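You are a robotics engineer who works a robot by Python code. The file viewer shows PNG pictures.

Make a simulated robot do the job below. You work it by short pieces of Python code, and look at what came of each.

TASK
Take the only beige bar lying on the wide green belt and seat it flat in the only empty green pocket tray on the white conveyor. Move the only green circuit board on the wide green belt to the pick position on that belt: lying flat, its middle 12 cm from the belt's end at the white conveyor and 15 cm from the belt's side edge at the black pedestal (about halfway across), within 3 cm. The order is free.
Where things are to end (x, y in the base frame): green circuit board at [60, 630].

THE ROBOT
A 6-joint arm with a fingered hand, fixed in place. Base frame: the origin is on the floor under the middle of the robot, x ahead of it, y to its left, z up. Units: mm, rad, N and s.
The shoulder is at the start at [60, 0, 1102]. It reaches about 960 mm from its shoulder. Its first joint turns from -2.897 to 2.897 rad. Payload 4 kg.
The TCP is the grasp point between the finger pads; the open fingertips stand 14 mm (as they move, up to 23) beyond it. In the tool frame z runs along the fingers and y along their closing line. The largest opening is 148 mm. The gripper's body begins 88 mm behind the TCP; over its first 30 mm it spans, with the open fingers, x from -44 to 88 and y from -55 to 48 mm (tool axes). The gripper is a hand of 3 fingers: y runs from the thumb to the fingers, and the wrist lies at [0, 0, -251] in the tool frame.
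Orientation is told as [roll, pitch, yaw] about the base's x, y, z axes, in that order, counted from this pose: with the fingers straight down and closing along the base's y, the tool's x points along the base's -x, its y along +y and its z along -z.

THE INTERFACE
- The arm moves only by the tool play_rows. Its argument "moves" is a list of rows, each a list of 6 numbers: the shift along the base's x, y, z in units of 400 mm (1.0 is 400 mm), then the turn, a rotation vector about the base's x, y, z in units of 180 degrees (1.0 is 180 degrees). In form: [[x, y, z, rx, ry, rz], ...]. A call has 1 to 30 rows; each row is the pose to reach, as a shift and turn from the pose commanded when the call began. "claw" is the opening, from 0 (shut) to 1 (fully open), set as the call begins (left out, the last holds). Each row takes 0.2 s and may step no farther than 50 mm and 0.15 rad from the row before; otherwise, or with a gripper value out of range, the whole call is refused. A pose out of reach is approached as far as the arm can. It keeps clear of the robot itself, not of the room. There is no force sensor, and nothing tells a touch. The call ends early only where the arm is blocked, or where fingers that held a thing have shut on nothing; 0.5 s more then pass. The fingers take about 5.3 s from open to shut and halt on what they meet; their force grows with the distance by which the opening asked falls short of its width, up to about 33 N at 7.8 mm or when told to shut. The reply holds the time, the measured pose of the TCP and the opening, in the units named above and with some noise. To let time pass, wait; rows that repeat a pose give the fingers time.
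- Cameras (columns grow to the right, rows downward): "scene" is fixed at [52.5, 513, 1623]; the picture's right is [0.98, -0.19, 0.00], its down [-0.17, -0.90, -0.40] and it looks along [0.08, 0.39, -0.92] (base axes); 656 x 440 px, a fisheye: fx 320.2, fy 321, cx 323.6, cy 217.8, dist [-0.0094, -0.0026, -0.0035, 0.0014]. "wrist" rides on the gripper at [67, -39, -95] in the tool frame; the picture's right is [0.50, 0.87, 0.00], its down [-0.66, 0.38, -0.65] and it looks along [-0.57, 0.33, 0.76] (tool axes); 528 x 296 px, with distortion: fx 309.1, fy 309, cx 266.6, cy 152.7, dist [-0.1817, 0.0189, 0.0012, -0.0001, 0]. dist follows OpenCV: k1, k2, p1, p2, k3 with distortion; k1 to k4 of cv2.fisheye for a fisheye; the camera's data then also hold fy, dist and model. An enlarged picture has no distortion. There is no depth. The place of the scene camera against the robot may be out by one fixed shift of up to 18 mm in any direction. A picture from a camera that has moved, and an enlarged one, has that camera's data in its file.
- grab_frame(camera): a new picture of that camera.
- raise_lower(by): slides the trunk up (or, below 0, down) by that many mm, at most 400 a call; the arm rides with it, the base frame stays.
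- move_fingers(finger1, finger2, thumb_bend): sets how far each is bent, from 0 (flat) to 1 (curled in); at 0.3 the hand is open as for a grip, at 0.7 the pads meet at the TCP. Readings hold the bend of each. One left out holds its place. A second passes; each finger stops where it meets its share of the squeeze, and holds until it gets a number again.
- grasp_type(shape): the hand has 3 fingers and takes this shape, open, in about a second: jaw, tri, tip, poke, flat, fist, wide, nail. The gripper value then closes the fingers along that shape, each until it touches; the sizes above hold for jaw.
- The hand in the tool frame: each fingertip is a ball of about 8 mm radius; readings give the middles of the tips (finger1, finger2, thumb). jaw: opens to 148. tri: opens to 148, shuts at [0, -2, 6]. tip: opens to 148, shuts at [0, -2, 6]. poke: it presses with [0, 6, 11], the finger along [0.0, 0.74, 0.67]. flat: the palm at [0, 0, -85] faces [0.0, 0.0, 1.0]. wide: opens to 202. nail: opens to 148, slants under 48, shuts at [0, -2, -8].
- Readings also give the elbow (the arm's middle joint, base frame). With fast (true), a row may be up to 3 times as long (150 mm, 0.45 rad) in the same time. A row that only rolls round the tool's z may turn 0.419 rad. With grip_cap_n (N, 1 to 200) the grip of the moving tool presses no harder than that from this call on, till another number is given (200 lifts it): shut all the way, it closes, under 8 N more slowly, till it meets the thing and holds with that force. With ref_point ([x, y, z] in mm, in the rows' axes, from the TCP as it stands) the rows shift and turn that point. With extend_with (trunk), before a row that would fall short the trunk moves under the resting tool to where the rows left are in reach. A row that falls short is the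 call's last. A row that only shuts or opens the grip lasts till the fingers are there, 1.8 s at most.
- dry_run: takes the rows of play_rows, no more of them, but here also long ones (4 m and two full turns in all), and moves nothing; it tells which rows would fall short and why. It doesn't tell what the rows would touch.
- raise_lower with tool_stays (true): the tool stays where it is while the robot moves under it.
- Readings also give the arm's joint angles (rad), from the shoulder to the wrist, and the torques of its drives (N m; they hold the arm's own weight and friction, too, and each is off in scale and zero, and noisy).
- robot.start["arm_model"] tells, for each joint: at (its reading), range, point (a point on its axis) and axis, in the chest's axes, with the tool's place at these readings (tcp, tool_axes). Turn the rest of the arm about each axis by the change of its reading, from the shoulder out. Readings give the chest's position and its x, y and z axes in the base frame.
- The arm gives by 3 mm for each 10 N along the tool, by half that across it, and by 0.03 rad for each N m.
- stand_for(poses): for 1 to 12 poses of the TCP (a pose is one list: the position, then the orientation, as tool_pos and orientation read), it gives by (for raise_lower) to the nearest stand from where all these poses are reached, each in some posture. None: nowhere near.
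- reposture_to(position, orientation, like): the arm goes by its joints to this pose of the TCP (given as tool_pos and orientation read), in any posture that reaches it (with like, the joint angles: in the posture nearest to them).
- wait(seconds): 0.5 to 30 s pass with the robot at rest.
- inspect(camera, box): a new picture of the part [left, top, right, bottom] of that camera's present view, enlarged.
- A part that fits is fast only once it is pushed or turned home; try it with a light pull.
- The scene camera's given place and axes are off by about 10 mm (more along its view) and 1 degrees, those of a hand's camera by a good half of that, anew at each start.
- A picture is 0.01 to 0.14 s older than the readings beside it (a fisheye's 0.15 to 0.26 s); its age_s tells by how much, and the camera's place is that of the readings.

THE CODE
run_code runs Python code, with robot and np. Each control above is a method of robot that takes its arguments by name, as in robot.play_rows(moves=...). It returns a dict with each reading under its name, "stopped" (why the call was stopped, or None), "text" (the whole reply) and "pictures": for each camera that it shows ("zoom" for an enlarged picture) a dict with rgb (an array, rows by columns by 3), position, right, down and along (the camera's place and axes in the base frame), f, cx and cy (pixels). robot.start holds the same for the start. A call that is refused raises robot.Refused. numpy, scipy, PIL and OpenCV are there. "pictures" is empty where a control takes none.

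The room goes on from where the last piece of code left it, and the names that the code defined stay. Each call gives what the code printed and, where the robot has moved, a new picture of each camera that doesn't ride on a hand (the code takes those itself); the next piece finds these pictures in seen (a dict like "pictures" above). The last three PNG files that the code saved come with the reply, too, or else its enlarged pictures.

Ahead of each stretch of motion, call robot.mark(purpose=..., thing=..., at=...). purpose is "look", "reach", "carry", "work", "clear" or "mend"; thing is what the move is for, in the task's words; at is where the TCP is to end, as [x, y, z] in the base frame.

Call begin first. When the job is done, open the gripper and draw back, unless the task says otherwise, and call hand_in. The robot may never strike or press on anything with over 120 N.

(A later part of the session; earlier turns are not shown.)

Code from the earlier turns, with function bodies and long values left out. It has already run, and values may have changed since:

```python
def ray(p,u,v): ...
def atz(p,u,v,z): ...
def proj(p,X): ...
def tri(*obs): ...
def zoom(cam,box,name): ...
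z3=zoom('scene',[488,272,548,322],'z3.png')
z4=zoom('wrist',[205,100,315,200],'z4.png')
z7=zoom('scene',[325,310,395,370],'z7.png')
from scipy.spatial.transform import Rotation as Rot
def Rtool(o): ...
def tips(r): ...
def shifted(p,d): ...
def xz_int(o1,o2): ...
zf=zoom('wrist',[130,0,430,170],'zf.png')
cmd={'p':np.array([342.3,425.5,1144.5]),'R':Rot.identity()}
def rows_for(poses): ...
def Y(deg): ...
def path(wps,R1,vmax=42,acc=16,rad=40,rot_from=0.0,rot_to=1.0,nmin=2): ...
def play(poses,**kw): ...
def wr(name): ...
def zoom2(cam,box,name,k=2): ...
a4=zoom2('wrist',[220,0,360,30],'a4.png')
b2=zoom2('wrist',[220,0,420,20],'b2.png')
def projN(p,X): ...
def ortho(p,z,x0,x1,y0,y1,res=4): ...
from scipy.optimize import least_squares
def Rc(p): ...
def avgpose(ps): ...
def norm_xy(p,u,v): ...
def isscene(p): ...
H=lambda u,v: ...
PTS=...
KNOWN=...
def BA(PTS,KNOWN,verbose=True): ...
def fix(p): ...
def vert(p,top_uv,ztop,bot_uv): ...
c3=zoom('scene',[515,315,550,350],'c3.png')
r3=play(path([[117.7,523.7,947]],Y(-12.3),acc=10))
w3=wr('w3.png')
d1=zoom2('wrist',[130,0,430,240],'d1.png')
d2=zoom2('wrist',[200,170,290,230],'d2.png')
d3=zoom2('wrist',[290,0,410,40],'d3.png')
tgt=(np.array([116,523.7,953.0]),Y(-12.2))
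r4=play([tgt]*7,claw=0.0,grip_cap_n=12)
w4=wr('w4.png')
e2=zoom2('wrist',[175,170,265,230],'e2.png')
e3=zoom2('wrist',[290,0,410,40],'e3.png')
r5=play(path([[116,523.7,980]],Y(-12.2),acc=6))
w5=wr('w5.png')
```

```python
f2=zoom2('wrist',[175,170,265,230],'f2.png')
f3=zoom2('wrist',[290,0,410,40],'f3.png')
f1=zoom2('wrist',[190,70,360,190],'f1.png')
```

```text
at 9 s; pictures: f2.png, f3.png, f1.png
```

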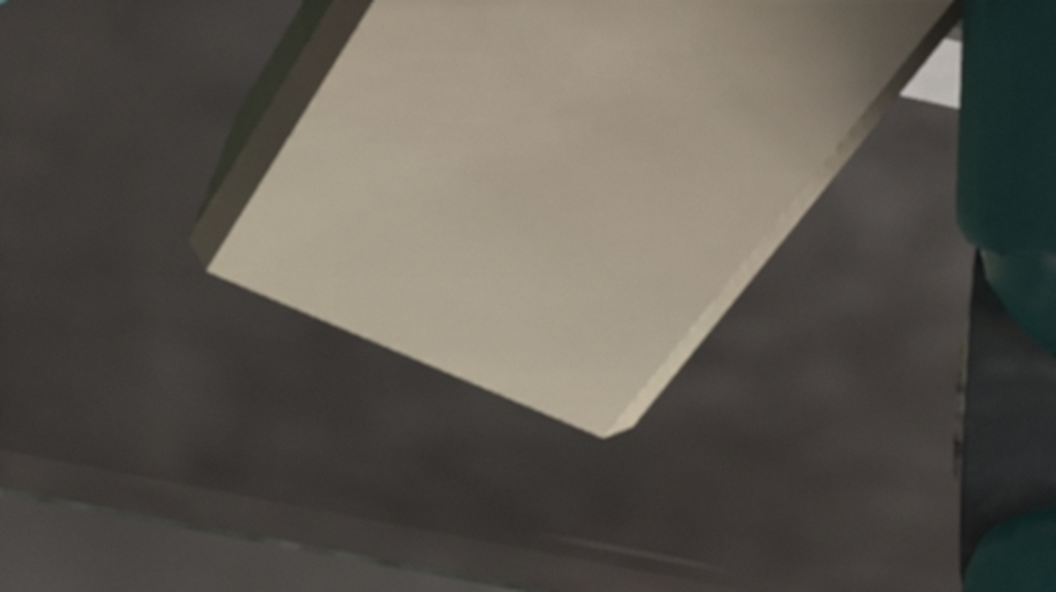

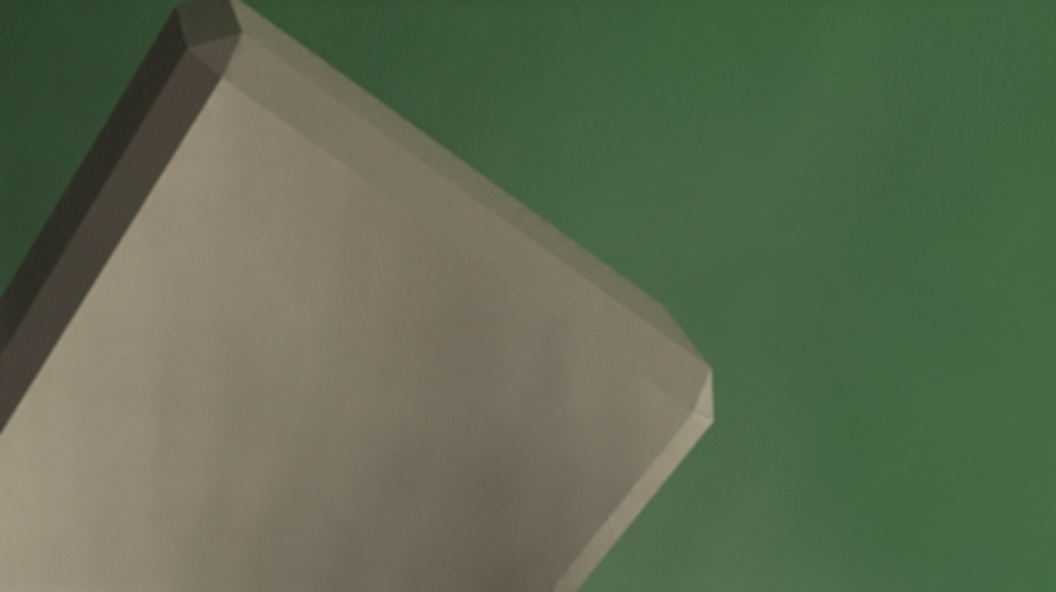

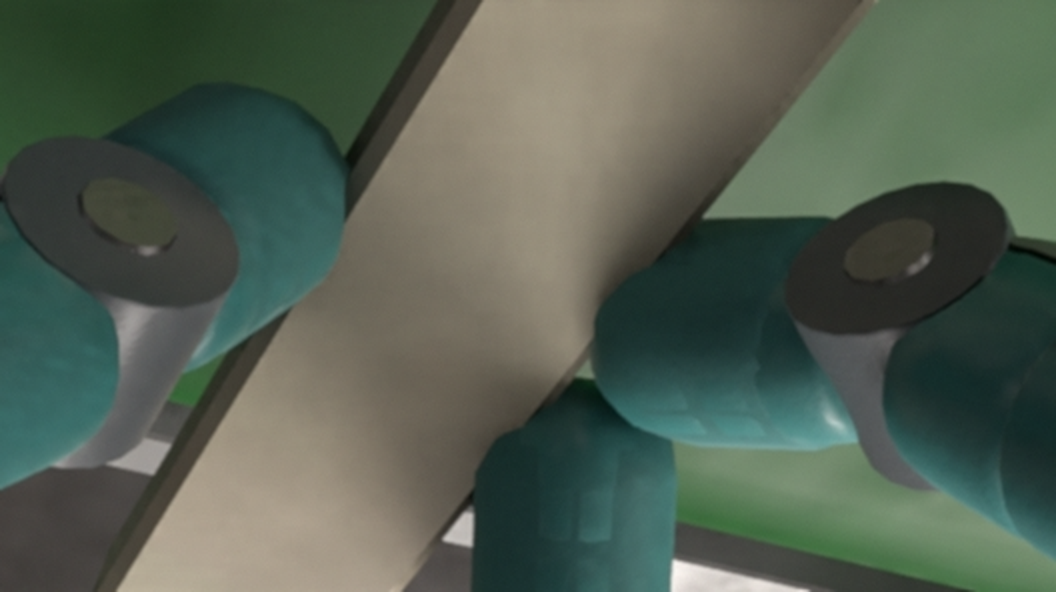

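```python
def barpose(obs,L=105.5,W=21.6,x0=None):
    M=np.array([[-L/2,-W/2,0],[-L/2,W/2,0],[L/2,W/2,0],[L/2,-W/2,0]])
    O=[(fix(p),np.array([u,v])) for p,u,v in obs]
    def res(x):
        X=M@Rot.from_euler('xyz',x[3:],degrees=True).as_matrix().T+x[:3]
        return np.concatenate([(projN(p,X[i])-uv)/p['f']*1000 for i,(p,uv) in enumerate(O)])
    s=least_squares(res,np.r_[cmd['p'],0,0,0] if x0 is None else x0); return s.x,s.fun
print(barpose([(e3,246,93),(e3,702,414),(e2,622,420),(e2,223,275)]),r4['tool_pos'],w4['position'])
print(barpose([(f3,223,77),(f3,694,412),(f2,604,439),(f2,207,271)]),r5['tool_pos'],w5['position'])
print(vert(fix(e2),(204,244),949.7,(241,108)))
```

```text
(array([114. , 517.3, 950.9,   1.1,   0.2, -12.4]), array([-0.2,  0.3,  0.3, -0.4, -1. , -0. ,  0.8,  0.1])) [115.8, 523.0, 954.9] [  41.8  499.5 1049.3]
(array([114. , 516.4, 978.5,   4.9,   0.4, -12.2]), array([-0.1,  0.3,  0.3, -0.3, -1. , -0.1,  0.8,  0.2])) [116.8, 523.8, 980.0] [  42.2  499.7 1075.9]
(array([162.2, 494.1, 949.7]), np.float64(940.4), np.float64(0.6))
at 9 s; pictures: none, as the robot has not moved
```

```python
robot.mark(purpose='carry',thing='beige bar',at=[516,518,938])
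r6=play(path([[135,523,1025],[465,518,1025]],Y(0),vmax=36,acc=9,rad=45))
w6=wr('w6.png')
g1=zoom2('wrist',[130,0,430,240],'g1.png')
```

```text
time_s: 13.4
tool_pos: [464.4, 516.1, 1024.8]
orientation: [-0.004, -0.003, 0.001]
gripper_width: 29.9
shape: jaw
bend: [0.69, 0.69, 0.61]
fingertips: [[8.0, 10.1, 1.6], [-7.7, 11.3, 1.4], [-0.2, -24.6, 5.9]]
joint angles: [-0.908, 0.953, 0.0, 0.805, -0.503, 1.656, -1.162]
joint torques: [1.09, -23.86, 1.09, -4.68, 0.39, 0.02, 0.22]
elbow: [268.8, 268.6, 1300.3]
joints allow a turn about the tool's z of: [4.189, -1.745]
trunk travel left (down, up): [-533.0, 57.0]
chest position: [-1.2, 2.3, 1102.3]
chest axes: [[1.0, 0.0, -0.0004], [0.0, 1.0, -0.0016], [0.0004, 0.0016, 1.0]]
at 13 s; pictures: scene, w6.png, g1.png
```

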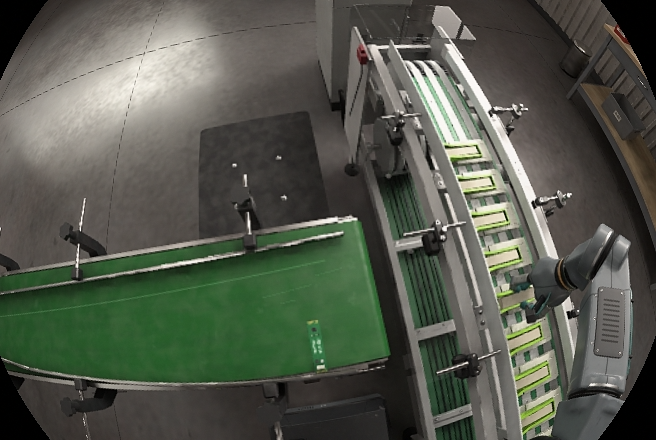

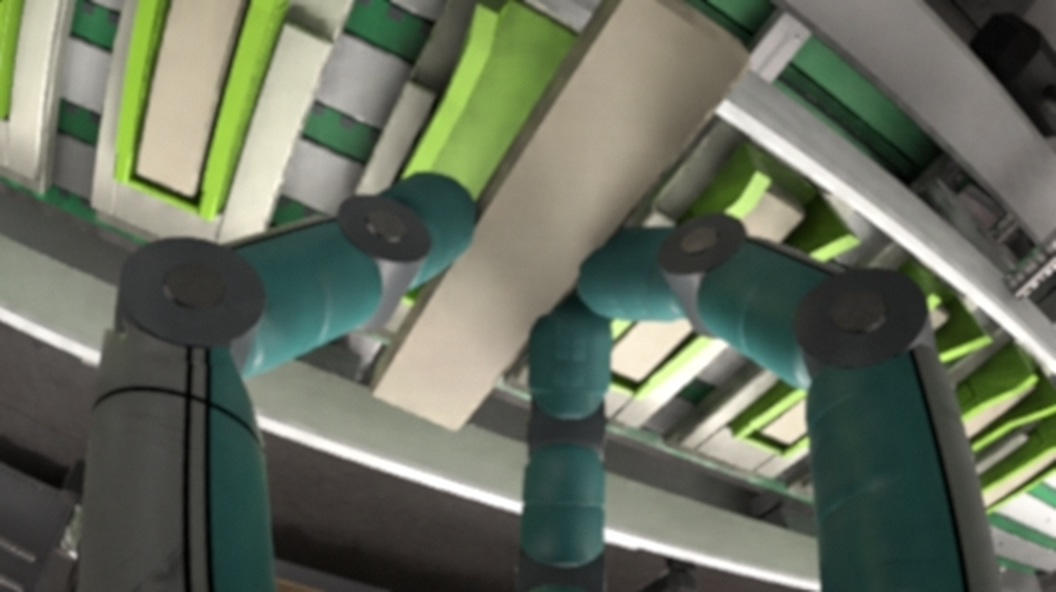

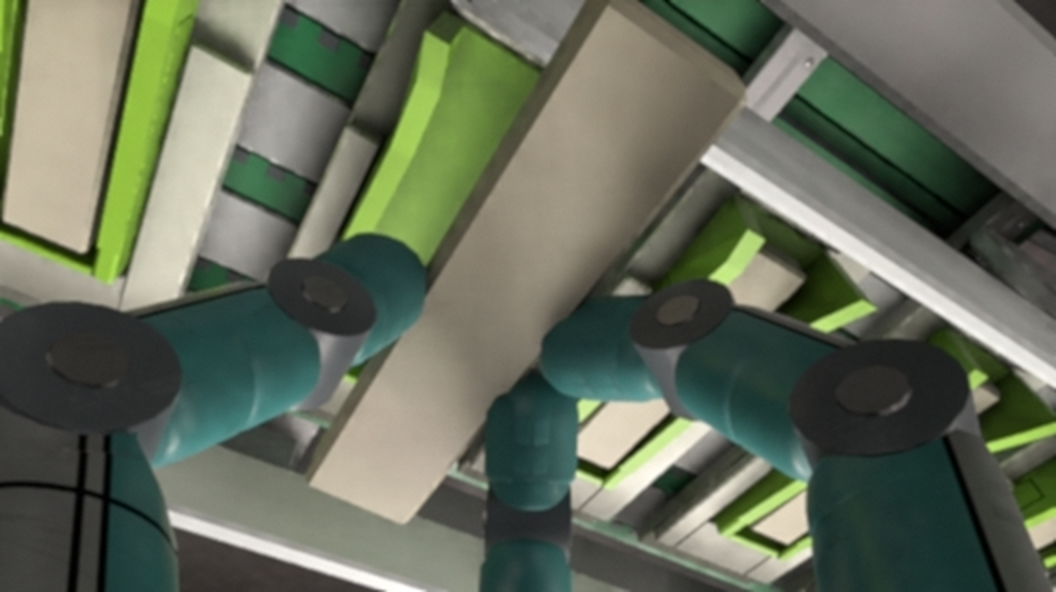

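```python
g2=zoom2('wrist',[40,40,160,125],'g2.png')
g3=zoom2('wrist',[180,-0,320,100],'g3.png')
g4=zoom2('wrist',[290,60,480,240],'g4.png')
```

```text
at 13 s; pictures: g2.png, g3.png, g4.png
```

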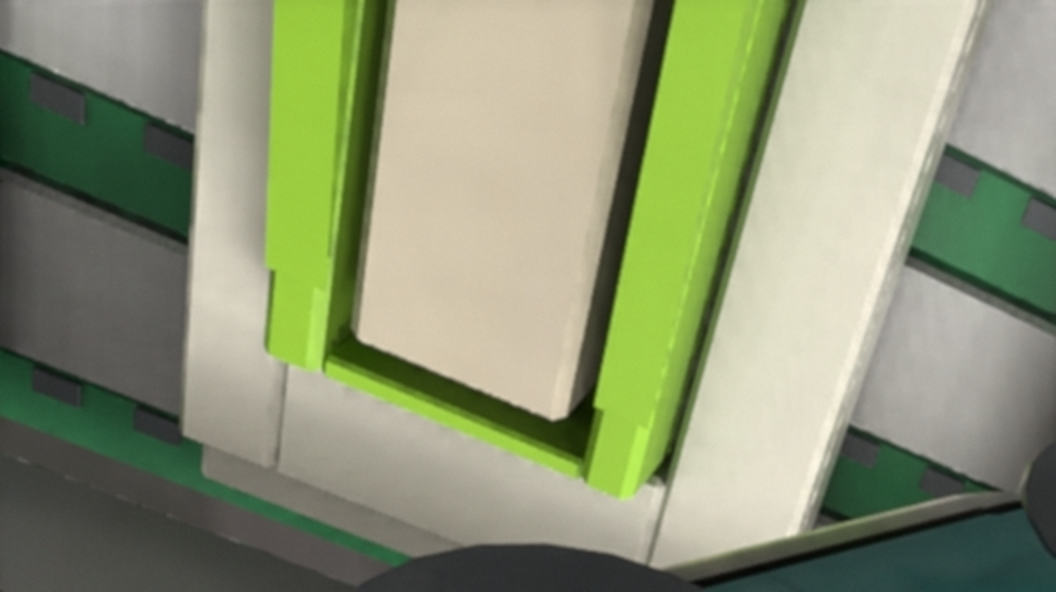

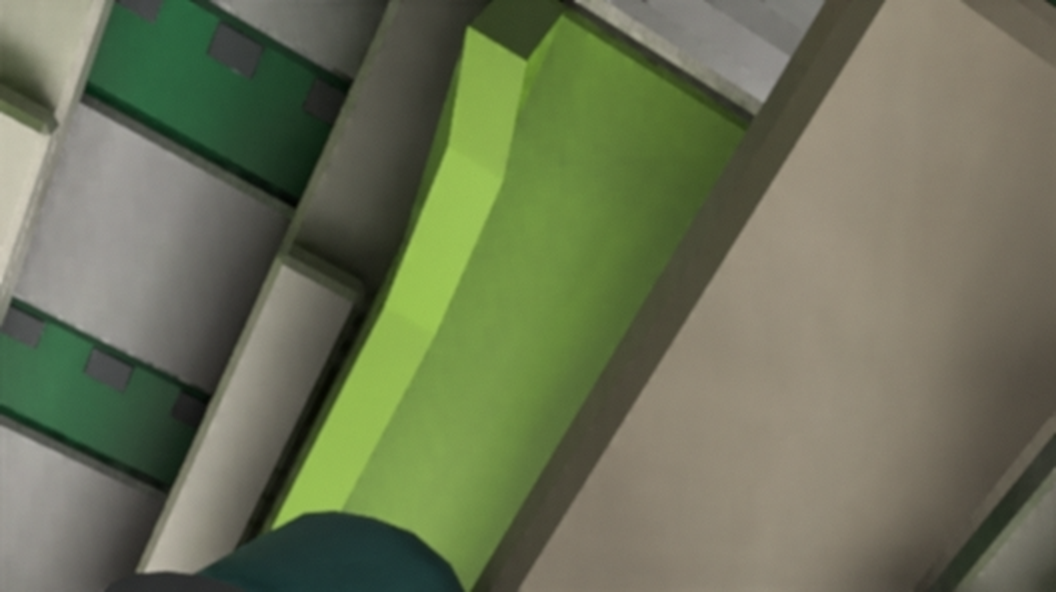

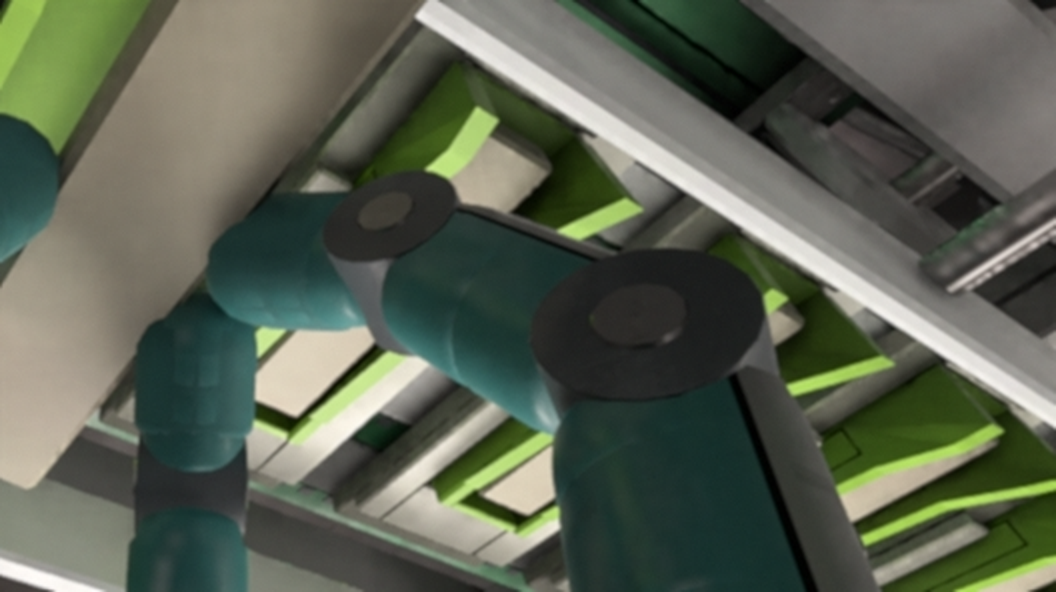

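```python
g5=zoom2('wrist',[0,0,300,20],'g5.png')
g6=zoom('scene',[485,255,565,335],'g6.png')
g7=zoom2('wrist',[320,60,440,140],'g7.png')
```

```text
at 13 s; pictures: g5.png, g6.png, g7.png
```

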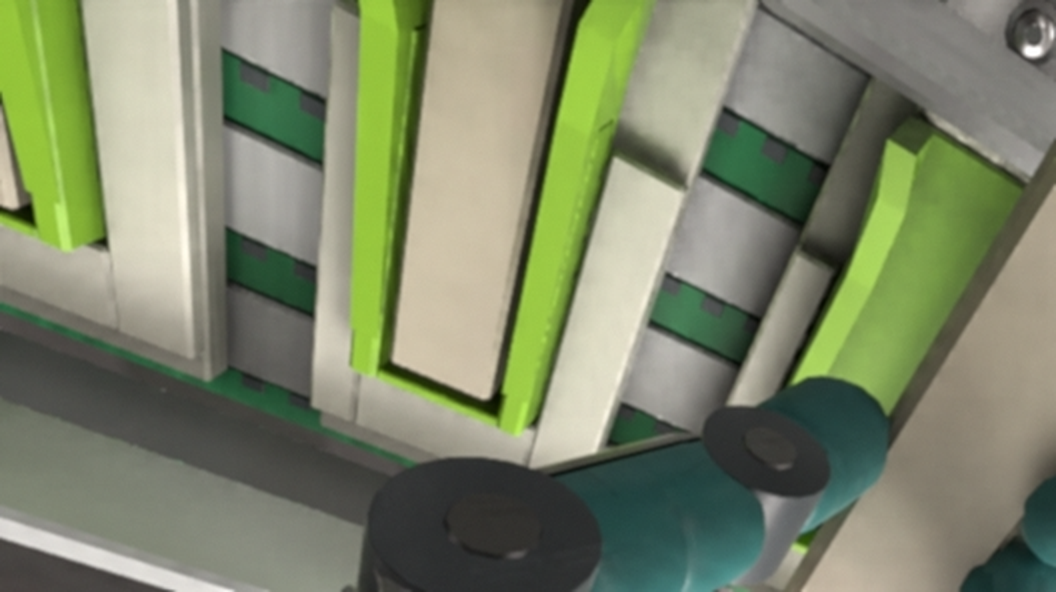

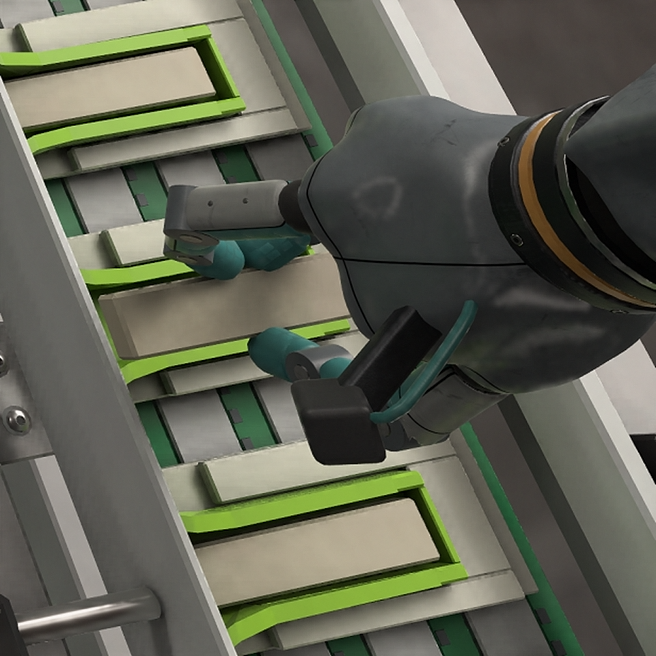

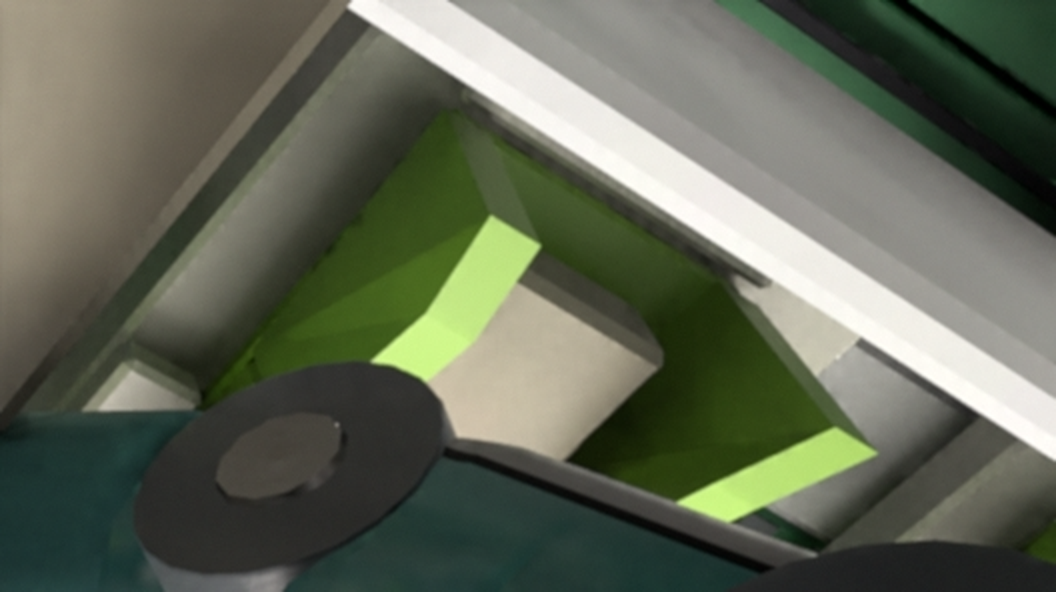

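```python
PTS.update({
't0F':[(g2,632,499),(c3,391,224),(z4,46,163)],
't0N':[(g2,268,351),(c3,473,401),(zf,64,251)],
't0barF':[(g2,556,420),(c3,378,270),(z4,30,142)],
't0barN':[(g2,359,340),(c3,426,370)],
't0plateFo':[(g5,679,192),(c3,22,209),(z4,163,36)],
't0plateFi':[(g5,613,156),(c3,52,276)],
'plateNo':[(g3,283,262),(z3,220,440),(z4,221,60)],
'carrier':[(g2,202,473),(c3,595,428)],
't0stepN':[(g2,266,266),(c3,429,413)],
't0endwallN':[(g2,326,372),(c3,461,379)],
't0endwallF':[(g2,580,479),(c3,399,251)],
't1barF':[(g4,295,417),(g6,196,47)],
'kinkNi':[(g3,436,334),(z3,195,380)],
})
PTS['t1'].append((g4,298,445)); PTS['t2'].append((g4,523,537))
KN2=KNOWN+[(d2,357,397,np.array([166.3,515.4,951.5]),1.5)]
for K in (KNOWN,):
    cs,cw,PX=BA(PTS,K)
```

```text
cost 26.547402106781995 scene [ -4.1  11.2  11.4  -1.8 -10.8 -10.7] [3.4 3.5 3.  5.3 4.8 3. ] wrist [-3.6 -0.8  3.8 -7.6  6.  -3. ] [0.7 0.7 1.4 3.7 3.8 2.9]
[[ 0.4  0.5 -0.1 -0.9  1.2 -0.3]
 [-0.2 -0.3  0.4  0.7 -0.3  0.2]
 [ 0.1  0.  -0.2 -0.3  0.2 -0.3]
 [-0.1 -0.  -0.  -0.  -0.4 -0.2]
 [-0.1 -0.2 -0.   0.3 -0.4  0.5]]
trayA [576.  534.8 921.2] [3.7 1.7 4.2] [0.3 0.3]
trayB [571.5 492.2 925.8] [4.  1.6 4.6] [0. 0.]
t4 [573.1 951.1 928.3] [5.4 5.4 6.4] [0. 0.]
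t3 [576.2 849.7 922.9] [5.1 4.3 6. ] [0.2 0.3]
t2 [575.6 743.9 922.5] [2.5 2.8 2.7] [0.3 0.2 0.2]
t1 [577.8 641.  920. ] [3.  2.5 3.3] [0.6 0.8 0.4]
bolt1 [419.9 506.2 901.3] [1.9 1.2 2.1] [0.2 0.5 0.5]
bolt2 [420.8 480.  900.4] [1.9 1.2 2.1] [0.2 0.1 0.1]
bolt3 [422.4 882.4 900.1] [3.2 3.1 3.3] [0.2 0.1]
bolt4 [422.4 855.7 900.3] [3.2 2.9 3.3] [0.8 0.6]
cl1 [351.4 730.7 956.4] [2.3 1.8 2.3] [0. 0.]
cl2 [351.9 691.9 956.6] [1.9 1.5 2. ] [0.6 0.3 0.3]
post [351.1 703.6 978.8] [2.2 1.6 2.1] [0. 0.]
cl3 [350.1 418.1 958. ] [2.3 1.2 6.2] [0.1 0.1]
cl4 [351.8 379.9 955.9] [2.8 1.3 7.9] [0.5 0.3]
bar_LF [ 64.6 537.7 948.1] [1.  0.9 2.3] [1.3 1.3 0.2 0.7]
bar_RF [170.6 515.9 947.5] [1.4 0.6 1.5] [0.9 2.  0.2 0.7]
bar_RN [166.6 494.  947. ] [1.4 0.6 1.6] [0.1 0.9 1.2 1.5]
bar_LN [ 60.5 516.7 944.7] [1.1 0.9 4. ] [0.7 0.5 0.2]
frame [127.5 464.4 933.6] [1.5 0.8 2.2] [0.3 1.  0.5]
rodend [103.2 454.5 951.1] [1.3 0.8 2. ] [1.5 0.7 0.5 0.5]
t0F [573.3 430.9 923.3] [2.9 1.3 3.3] [0.3 0.8 0.4]
t0N [572.4 388.5 924.3] [2.8 1.7 3.2] [0.1 0.3 0.6]
t0barF [565.5 420.4 923.4] [2.7 1.4 3.1] [0.2 0.3 0.2]
t0barN [567.  397.1 922. ] [4.7 2.3 5.5] [0.2 0.5]
t0plateFo [488.6 449.  915. ] [1.9 1.1 3.1] [0.8 1.  0.6]
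t0plateFi [490.5 432.3 911.3] [3.1 1.6 6.1] [0.1 0.3]
plateNo [492.2 479.1 907.2] [1.9 1.  3.5] [0.5 1.3 0.5]
carrier [611.3 375.1 909.5] [4.6 2.4 4.7] [0.  0.1]
t0stepN [558.3 388.5 926.6] [4.  2.3 4.7] [0.1 0.3]
t0endwallN [575.3 393.3 920.6] [4.6 2.3 5.2] [0.1 0.2]
t0endwallF [574.6 424.1 921.8] [7.  2.3 7.9] [0.2 0.6]
t1barF [565.1 630.1 921.9] [2.7 2.3 3.1] [0.1 0.2]
kinkNi [482.9 498.1 925.4] [2.8 1.1 5.9] [0.2 0.7]
[[ 0.3  0.6 -0.4]
 [ 0.7  0.9 -0.9]
 [ 0.9 -0.1  0.1]
 [ 0.1  0.2 -0. ]
 [-0.7 -0.3  0.1]
 [-0.1  0.  -0. ]
 [ 1.1 -0.8  0.2]
 [-0.7  0.2  0.3]
 [ 0.4  0.   0.1]
 [ 0.6  0.5 -0.1]]
at 13 s; pictures: none, as the robot has not moved
```

```python
h2=zoom2('wrist',[175,170,265,230],'h2.png')
h3=zoom2('wrist',[290,0,410,40],'h3.png')
for L,W in [(105.5,21.6),(108.3,22.2)]:
    print(barpose([(e3,246,93),(e3,702,414),(e2,622,420),(e2,223,275)],L,W)[0])
    x,f=barpose([(h3,223,77),(h3,694,412),(h2,604,439),(h2,207,271)],L,W); print(x,x[:3]-cmd['p'])
q=fix(g3)
print([atz(q,*uv,924) for uv in [(345,510),(436,334),(385,311),(275,525)]],atz(q,565,15,912),atz(q,745,128,912))
q=fix(g2)
print([atz(q,*uv,924) for uv in [(340,0),(328,256),(675,0),(594,405)]],[atz(q,*uv,923) for uv in [(395,0),(359,340),(640,0),(556,420)]])
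print(vert(fix(g7),(718,283),912,(835,428)))
X=atz(fix(g7),718,283,912); print([(z,proj(fix(g7),[X[0],X[1],z])) for z in (930,935,940,945)], atz(fix(g7),660,368,923))
```

```text
[ 114.   517.1  950.8  181.3 -180.1 -192.2]
[ 464.1  510.8 1023.5    5.2    0.1    0.3] [-0.9 -7.2 -1.5]
[ 115.9  517.7  948.3  181.3 -180.  -192.2]
[ 465.8  511.7 1020.9    5.2    0.     0.3] [ 0.8 -6.3 -4.1]
[array([511. , 498.8, 924. ]), array([483.7, 498.6, 924. ]), array([484.2, 492.1, 924. ]), array([517.7, 491.8, 924. ])] [447.8 496.1 912. ] [447.7 520.4 912. ]
[array([522.5, 392.3, 924. ]), array([555.4, 393.8, 924. ]), array([504.3, 423.4, 924. ]), array([560.6, 424.6, 924. ])] [array([520.1, 397. , 923. ]), array([566.5, 397.7, 923. ]), array([506.7, 419.8, 923. ]), array([566.1, 420.6, 923. ])]
(array([447.7, 635.5, 912. ]), np.float64(916.9), np.float64(158.5))
[(930, array([779.4, 370.1])), (935, array([797.7, 396.2])), (940, array([816.7, 423.3])), (945, array([836.4, 451.3]))] [455.9 629.8 923. ]
at 13 s; pictures: h2.png, h3.png
```

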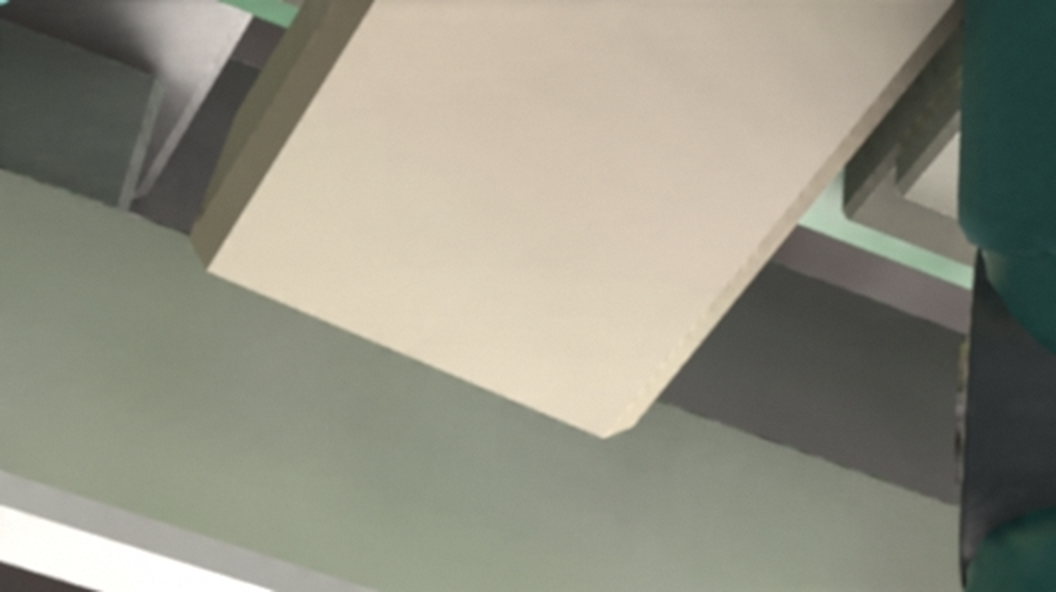

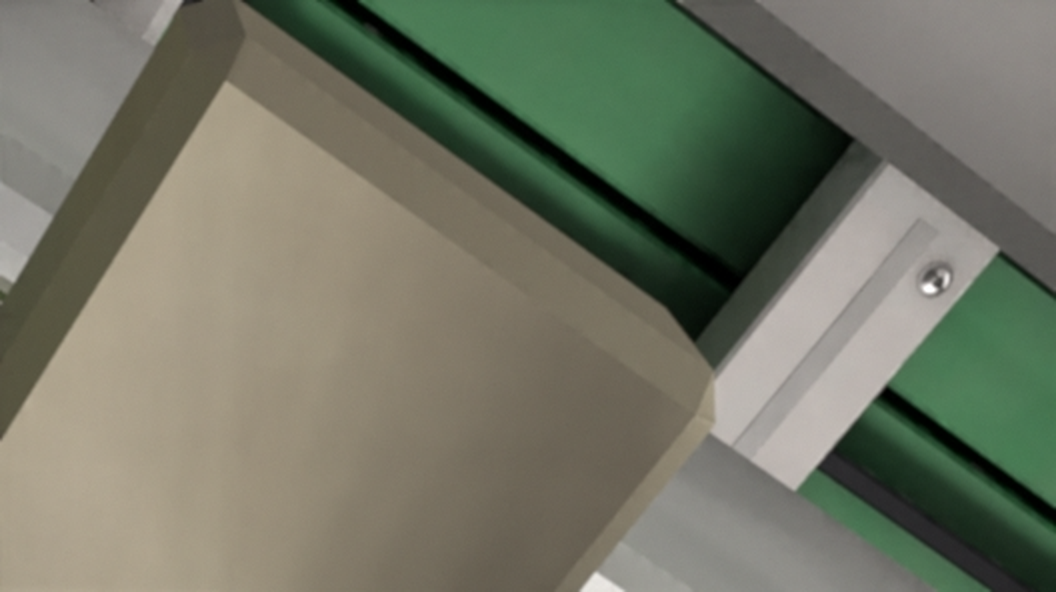

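```python
RP=Rot.from_euler('xyz',[-4,0,0],degrees=True)
pp=path([[508,520.7,1018],[510,520.8,962]],RP,vmax=22,acc=8,rad=22)
t=robot.dry_run(moves=rows_for(pp))['text']; print(t)
if 'every row' in t:
    robot.mark(purpose='carry',thing='beige bar',at=[510,520,938])
    r7=play(pp)
    w7=wr('w7.png')
    i1=zoom2('wrist',[0,60,200,200],'i1.png')
    i2=zoom2('wrist',[230,0,430,110],'i2.png')
```

```text
every row is in reach
fingertips at the last pose, as now bent (base frame): [[502.0, 531.0, 961.0], [518.0, 531.0, 961.0], [510.0, 495.0, 959.0]]
time_s: 15.4
tool_pos: [508.8, 519.9, 963.7]
orientation: [-0.067, 0.001, 0.001]
gripper_width: 29.9
shape: jaw
bend: [0.69, 0.69, 0.61]
fingertips: [[8.0, 10.1, 1.6], [-7.7, 11.3, 1.4], [-0.2, -24.6, 5.9]]
joint angles: [-0.873, 1.271, 0.0, 0.305, -0.689, 1.976, -1.351]
joint torques: [1.54, -25.94, 1.27, -4.57, 0.34, 0.02, 0.23]
elbow: [308.3, 296.3, 1178.0]
joints allow a turn about the tool's z of: [4.363, -1.571]
trunk travel left (down, up): [-533.0, 57.0]
chest position: [0.1, 1.6, 1098.8]
chest axes: [[1.0, 0.0, -0.0005], [0.0, 1.0, -0.0016], [0.0005, 0.0016, 1.0]]
at 15 s; pictures: scene, w7.png, i1.png, i2.png
```

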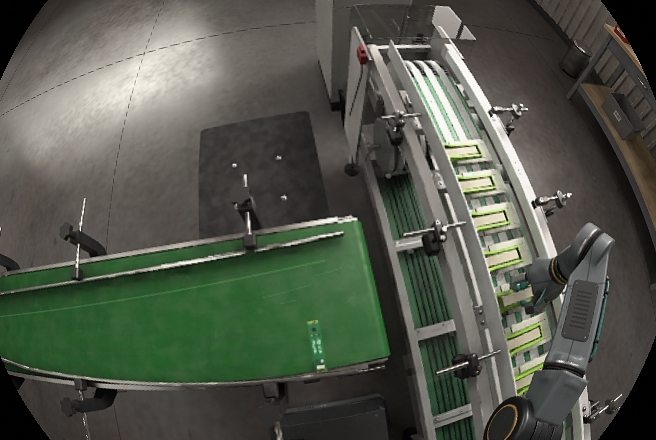

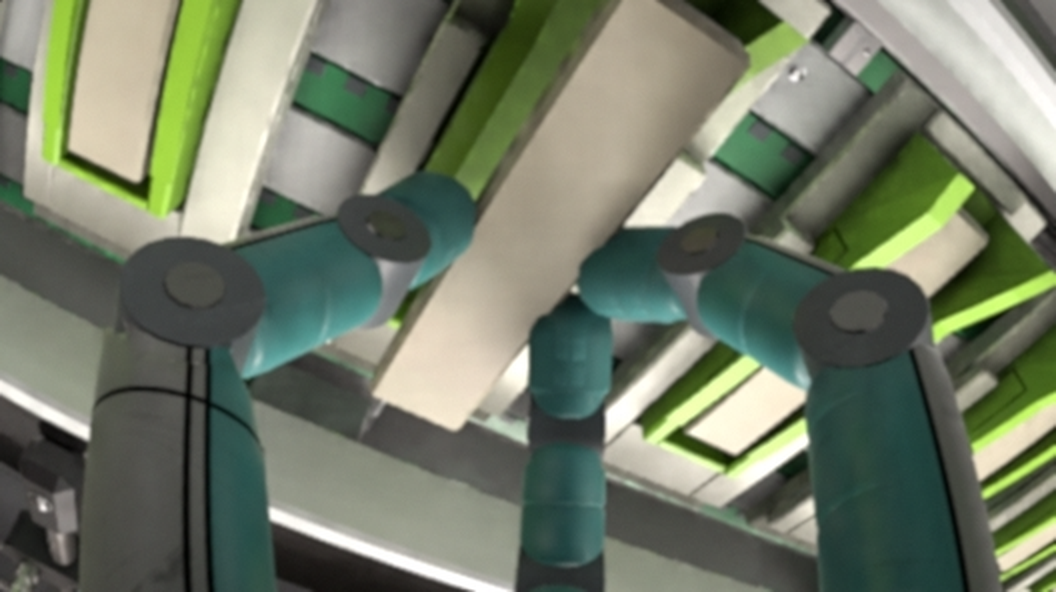

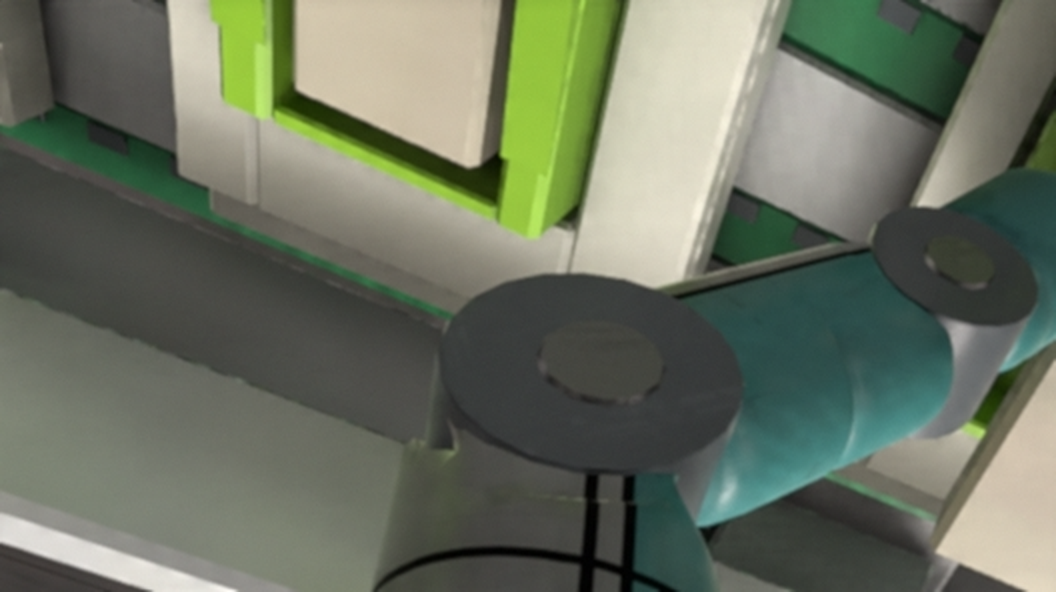

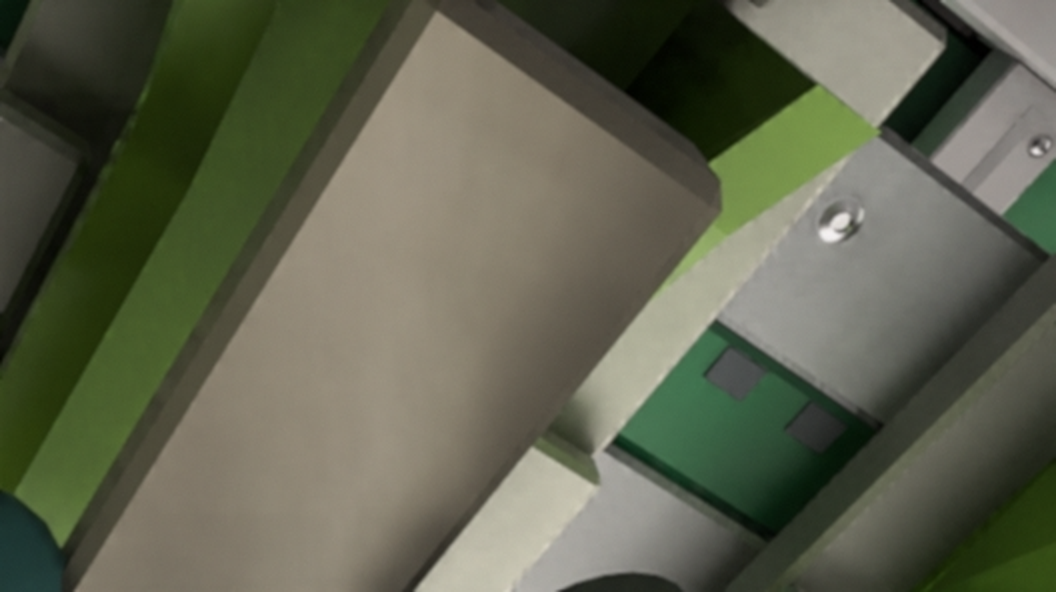

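```python
i3=zoom2('wrist',[310,175,420,250],'i3.png')
i4=zoom2('wrist',[410,55,528,170],'i4.png')
i5=zoom2('wrist',[200,0,420,10],'i5.png')
j2=robot.inspect(camera='wrist',box=[175,170,265,230])['pictures']['zoom']; j3=robot.inspect(camera='wrist',box=[290,0,410,40])['pictures']['zoom']
```

```text
at 15 s; pictures: i3.png, i4.png, i5.png
```

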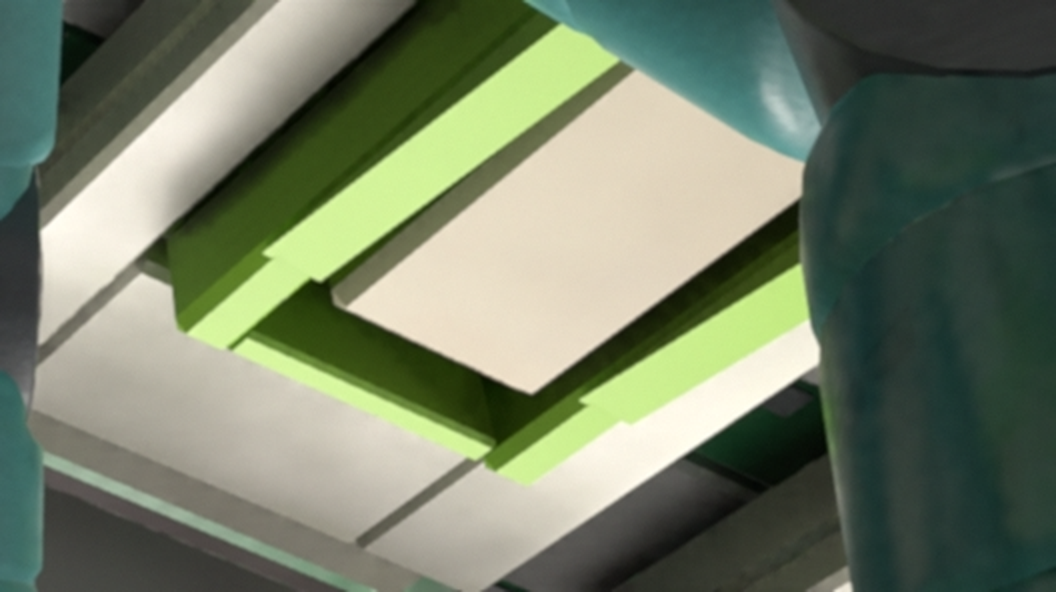

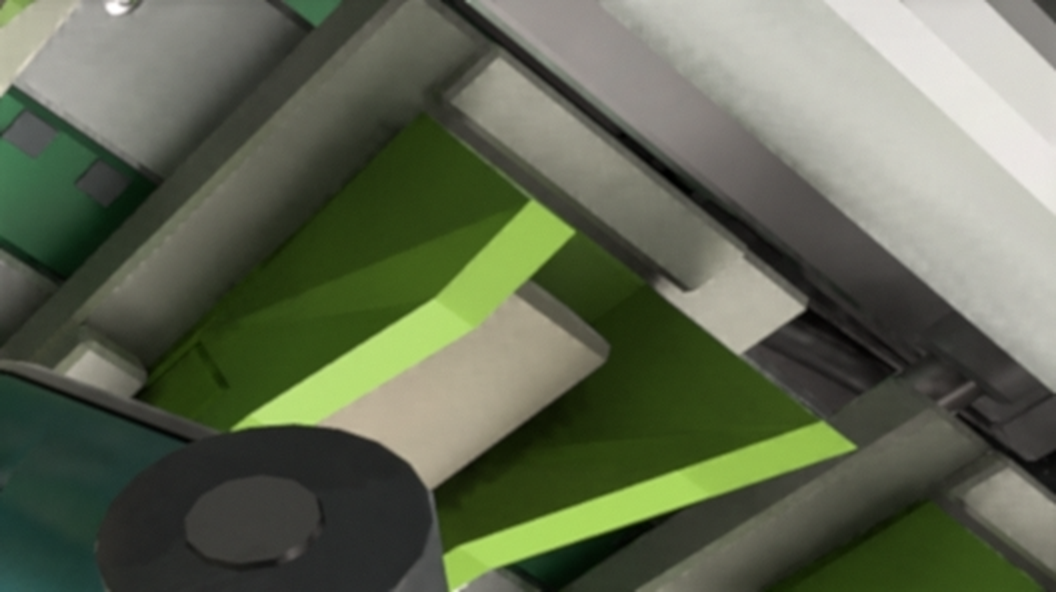

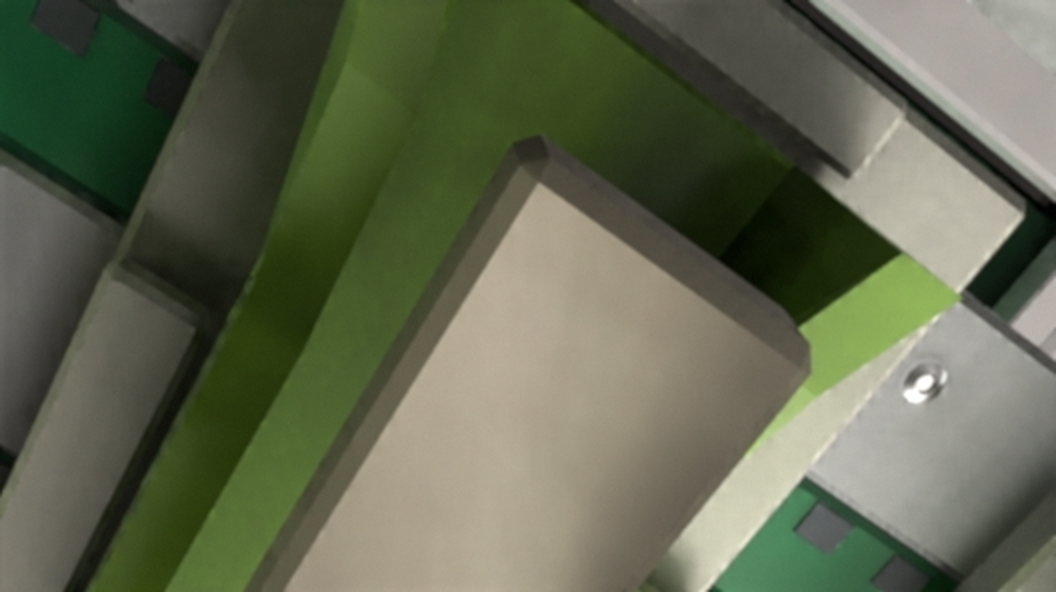

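```python
PTS['t0F'].append((i1,536,239)); PTS['t0N'].append((i1,224,102)); PTS['t0barF'].append((i1,470,167)); PTS['t0barN'].append((i1,299,92))
PTS['carrier'].append((i1,211,209)); PTS['t0stepN'].append((i1,212,20)); PTS['t0endwallN'].append((i1,275,121)); PTS['t0endwallF'].append((i1,496,219))
PTS['t1barF'].append((i3,532,393)); PTS['t1'].append((i3,526,487)); PTS['plateNo'].append((i5,113,278))
PTS.update({'t1barN':[(i3,346,307),(g6,216,93)],'t1N':[(i3,184,333),(g6,245,108)],
't1barRear':[(g7,657,369),(i4,603,358)],'t1flareNo':[(g7,492,215),(i4,531,200)],'t1flareNi':[(g7,541,246),(i4,575,234)],
't1flareFi':[(g7,835,428),(i4,822,421)],'t1flareFo':[(g7,878,454),(i4,858,449)],'t1floorF':[(g7,718,283),(i4,644,284)],'t1kinkNo':[(g7,424,315),(i4,435,299)],'t1kinkNi':[(g7,471,344),(i4,475,328)]})
cs,cw,PX=BA(PTS,KNOWN)
def up2(z):
    q=dict(z); q['f']=z['f']*2; q['cx']=(z['cx']+.5)*2-.5; q['cy']=(z['cy']+.5)*2-.5; return q
for L,W in [(105.5,21.6),(108.3,22.2)]:
    x,f=barpose([(up2(j3),226,80),(up2(j3),696,414),(up2(j2),604,439),(up2(j2),208,271)],L,W); print(x,x[:3]-cmd['p'])
q=fix(i5); print([atz(q,*uv,924) for uv in [(168,590),(300,355)]],atz(q,793,168,912))
```

```text
cost 30.776027432477786 scene [ -4.    9.7  12.   -4.3 -10.8  -9.3] [3.3 3.3 3.  4.9 4.6 2.7] wrist [-3.5 -0.5  3.5 -5.2  5.4 -1.9] [0.6 0.6 1.4 2.9 3.  2.8]
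[[ 0.4  0.6 -0.1 -1.   1.2 -0.4]
 [-0.2 -0.3  0.4  0.7 -0.3  0.2]
 [ 0.1  0.  -0.2 -0.3  0.2 -0.3]
 [-0.1  0.  -0.  -0.2 -0.4 -0.3]
 [-0.2 -0.4 -0.1  0.9 -0.2 -0.6]
 [ 0.1  0.2  0.1 -0.3 -0.2  1.4]]
trayA [575.2 534.1 921.3] [3.6 1.6 4.1] [0.4 0.3]
trayB [570.7 491.5 925.8] [3.9 1.4 4.4] [0. 0.]
t4 [572.5 949.6 928. ] [5.2 5.2 6.2] [0.  0.1]
t3 [575.6 848.4 922.7] [4.9 4.2 5.9] [0.2 0.4]
t2 [574.7 742.9 922.4] [2.3 2.7 2.6] [0.4 0.3 0.3]
t1 [575.4 639.1 922. ] [2.  2.1 2.2] [0.8 1.  0.8 0.2]
bolt1 [419.5 505.7 900.9] [1.8 1.1 2.1] [0.1 0.7 0.5]
bolt2 [420.4 479.6 900. ] [1.8 1.1 2.1] [0.1 0.1 0.1]
bolt3 [422.  881.3 899.9] [3.1 3.  3.2] [0.1 0.1]
bolt4 [422.  854.8 900. ] [3.1 2.8 3.1] [0.7 0.5]
cl1 [351.1 730.1 956.2] [2.3 1.8 2.2] [0. 0.]
cl2 [351.7 691.4 956.4] [1.8 1.4 1.9] [0.6 0.4 0.2]
post [350.9 703.2 978.5] [2.2 1.6 2. ] [0.1 0. ]
cl3 [349.5 417.8 958.3] [2.3 1.2 6.1] [0.1 0.1]
cl4 [351.2 379.7 956.4] [2.8 1.3 7.8] [0.5 0.3]
bar_LF [ 64.4 537.6 948.5] [1.  0.9 2.3] [1.3 1.2 0.2 0.7]
bar_RF [170.4 515.8 947.7] [1.4 0.6 1.5] [0.9 1.9 0.2 0.7]
bar_RN [166.3 493.9 947.1] [1.4 0.6 1.6] [0.1 0.9 1.2 1.5]
bar_LN [ 60.2 516.7 945.2] [1.  0.9 4. ] [0.7 0.5 0.3]
frame [127.2 464.3 933.9] [1.4 0.7 2.2] [0.3 1.1 0.5]
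rodend [102.9 454.5 951.4] [1.2 0.8 2. ] [1.5 0.7 0.5 0.6]
t0F [572.5 430.4 923.5] [2.1 1.1 2.3] [0.5 0.9 0.3 0.2]
t0N [573.  387.6 923. ] [1.9 1.4 2.1] [0.5 0.3 0.8 0.6]
t0barF [565.1 419.9 923. ] [1.9 1.1 2.1] [0.1 0.3 0.2 0.1]
t0barN [566.5 396.5 921.9] [2.3 1.5 2.6] [0.1 0.6 0.3]
t0plateFo [487.9 448.5 915.2] [1.8 0.9 3. ] [0.7 0.9 0.6]
t0plateFi [489.8 431.8 911.5] [3.  1.5 6.1] [0.1 0.2]
plateNo [490.9 478.5 908.4] [1.3 0.8 2.4] [0.7 1.3 0.8 0.2]
carrier [612.4 373.7 907.5] [2.8 1.7 2.7] [0.3 0.2 0.2]
t0stepN [559.9 386.8 923.7] [2.1 1.5 2.4] [0.4 0.6 0.2]
t0endwallN [574.1 393.  921.3] [2.4 1.5 2.6] [0.3 0.4 0.3]
t0endwallF [574.6 423.4 921. ] [3.  1.4 3.3] [0.3 0.6 0.1]
t1barF [563.6 629.1 922.2] [1.8 1.9 2.1] [0.2 0.4 0.1]
kinkNi [482.  497.6 926.1] [2.7 1.  5.8] [0.2 0.8]
t1barN [562.4 605.4 923.5] [2.1 2.  2.4] [0.  0.1]
t1N [574.  595.9 923.1] [2.4 2.  2.5] [0.1 0.4]
t1barRear [456.  630.4 920.6] [1.1 2.  2.4] [0.7 0.7]
t1flareNo [447.4 591.4 935.7] [1.  1.5 2.1] [0.1 0.1]
t1flareNi [447.4 597.7 936.3] [1.  1.5 2.1] [0.1 0.1]
t1flareFi [447.3 639.6 936.8] [1.  2.  2.1] [0.1 0.1]
t1flareFo [447.2 646.  937.1] [1.1 2.  2.1] [0.2 0.2]
t1floorF [447.7 637.2 908.5] [1.1 2.1 2.6] [0.3 0.3]
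t1kinkNo [459.4 594.  935. ] [1.1 1.6 2.2] [0.2 0.1]
t1kinkNi [459.5 600.5 935. ] [1.1 1.6 2.1] [0.3 0.3]
[[ 0.4  0.7 -0.5]
 [ 0.7  0.9 -0.9]
 [ 0.9 -0.   0. ]
 [ 0.2  0.1 -0. ]
 [-0.6 -0.3  0.1]
 [-0.1  0.  -0. ]
 [ 1.2 -0.7  0.2]
 [-0.9  0.2  0.3]
 [ 0.4  0.   0.1]
 [ 0.5  0.4 -0.1]]
[508.2 512.4 961.1   1.4   0.5   0.3] [-1.8 -8.4 -0.9]
[509.8 513.1 958.5   1.4   0.4   0.3] [-0.2 -7.7 -3.5]
[array([511. , 497.2, 924. ]), array([482.8, 497.1, 924. ])] [447.4 529.4 912. ]
at 15 s; pictures: none, as the robot has not moved
```

```python
RP=Rot.from_euler('xyz',[-4,-0.2,-0.4],degrees=True)
robot.mark(purpose='carry',thing='beige bar',at=[510,520,938])
r8=play(path([[510.3,520.5,937]],RP,acc=5))
w8=wr('w8.png')
k1=zoom('scene',[490,270,550,325],'k1.png')
k2=zoom2('wrist',[130,0,430,240],'k2.png')
```

```text
time_s: 16.6
tool_pos: [509.5, 519.9, 942.4]
orientation: [-0.07, -0.007, -0.008]
gripper_width: 30.4
shape: jaw
bend: [0.69, 0.69, 0.61]
fingertips: [[8.0, 10.1, 1.6], [-7.7, 11.3, 1.4], [-0.1, -24.6, 5.2]]
joint angles: [-0.874, 1.253, 0.0, 0.415, -0.63, 1.841, -1.269]
joint torques: [1.03, -19.91, 1.09, -2.78, 0.41, 0.2, 0.2]
elbow: [305.0, 293.5, 1188.0]
joints allow a turn about the tool's z of: [4.363, -1.745]
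trunk travel left (down, up): [-533.0, 57.0]
chest position: [-0.4, 1.2, 1099.1]
chest axes: [[1.0, 0.0, -0.0001], [0.0, 1.0, -0.0012], [0.0001, 0.0012, 1.0]]
at 17 s; pictures: scene, w8.png, k1.png, k2.png
```

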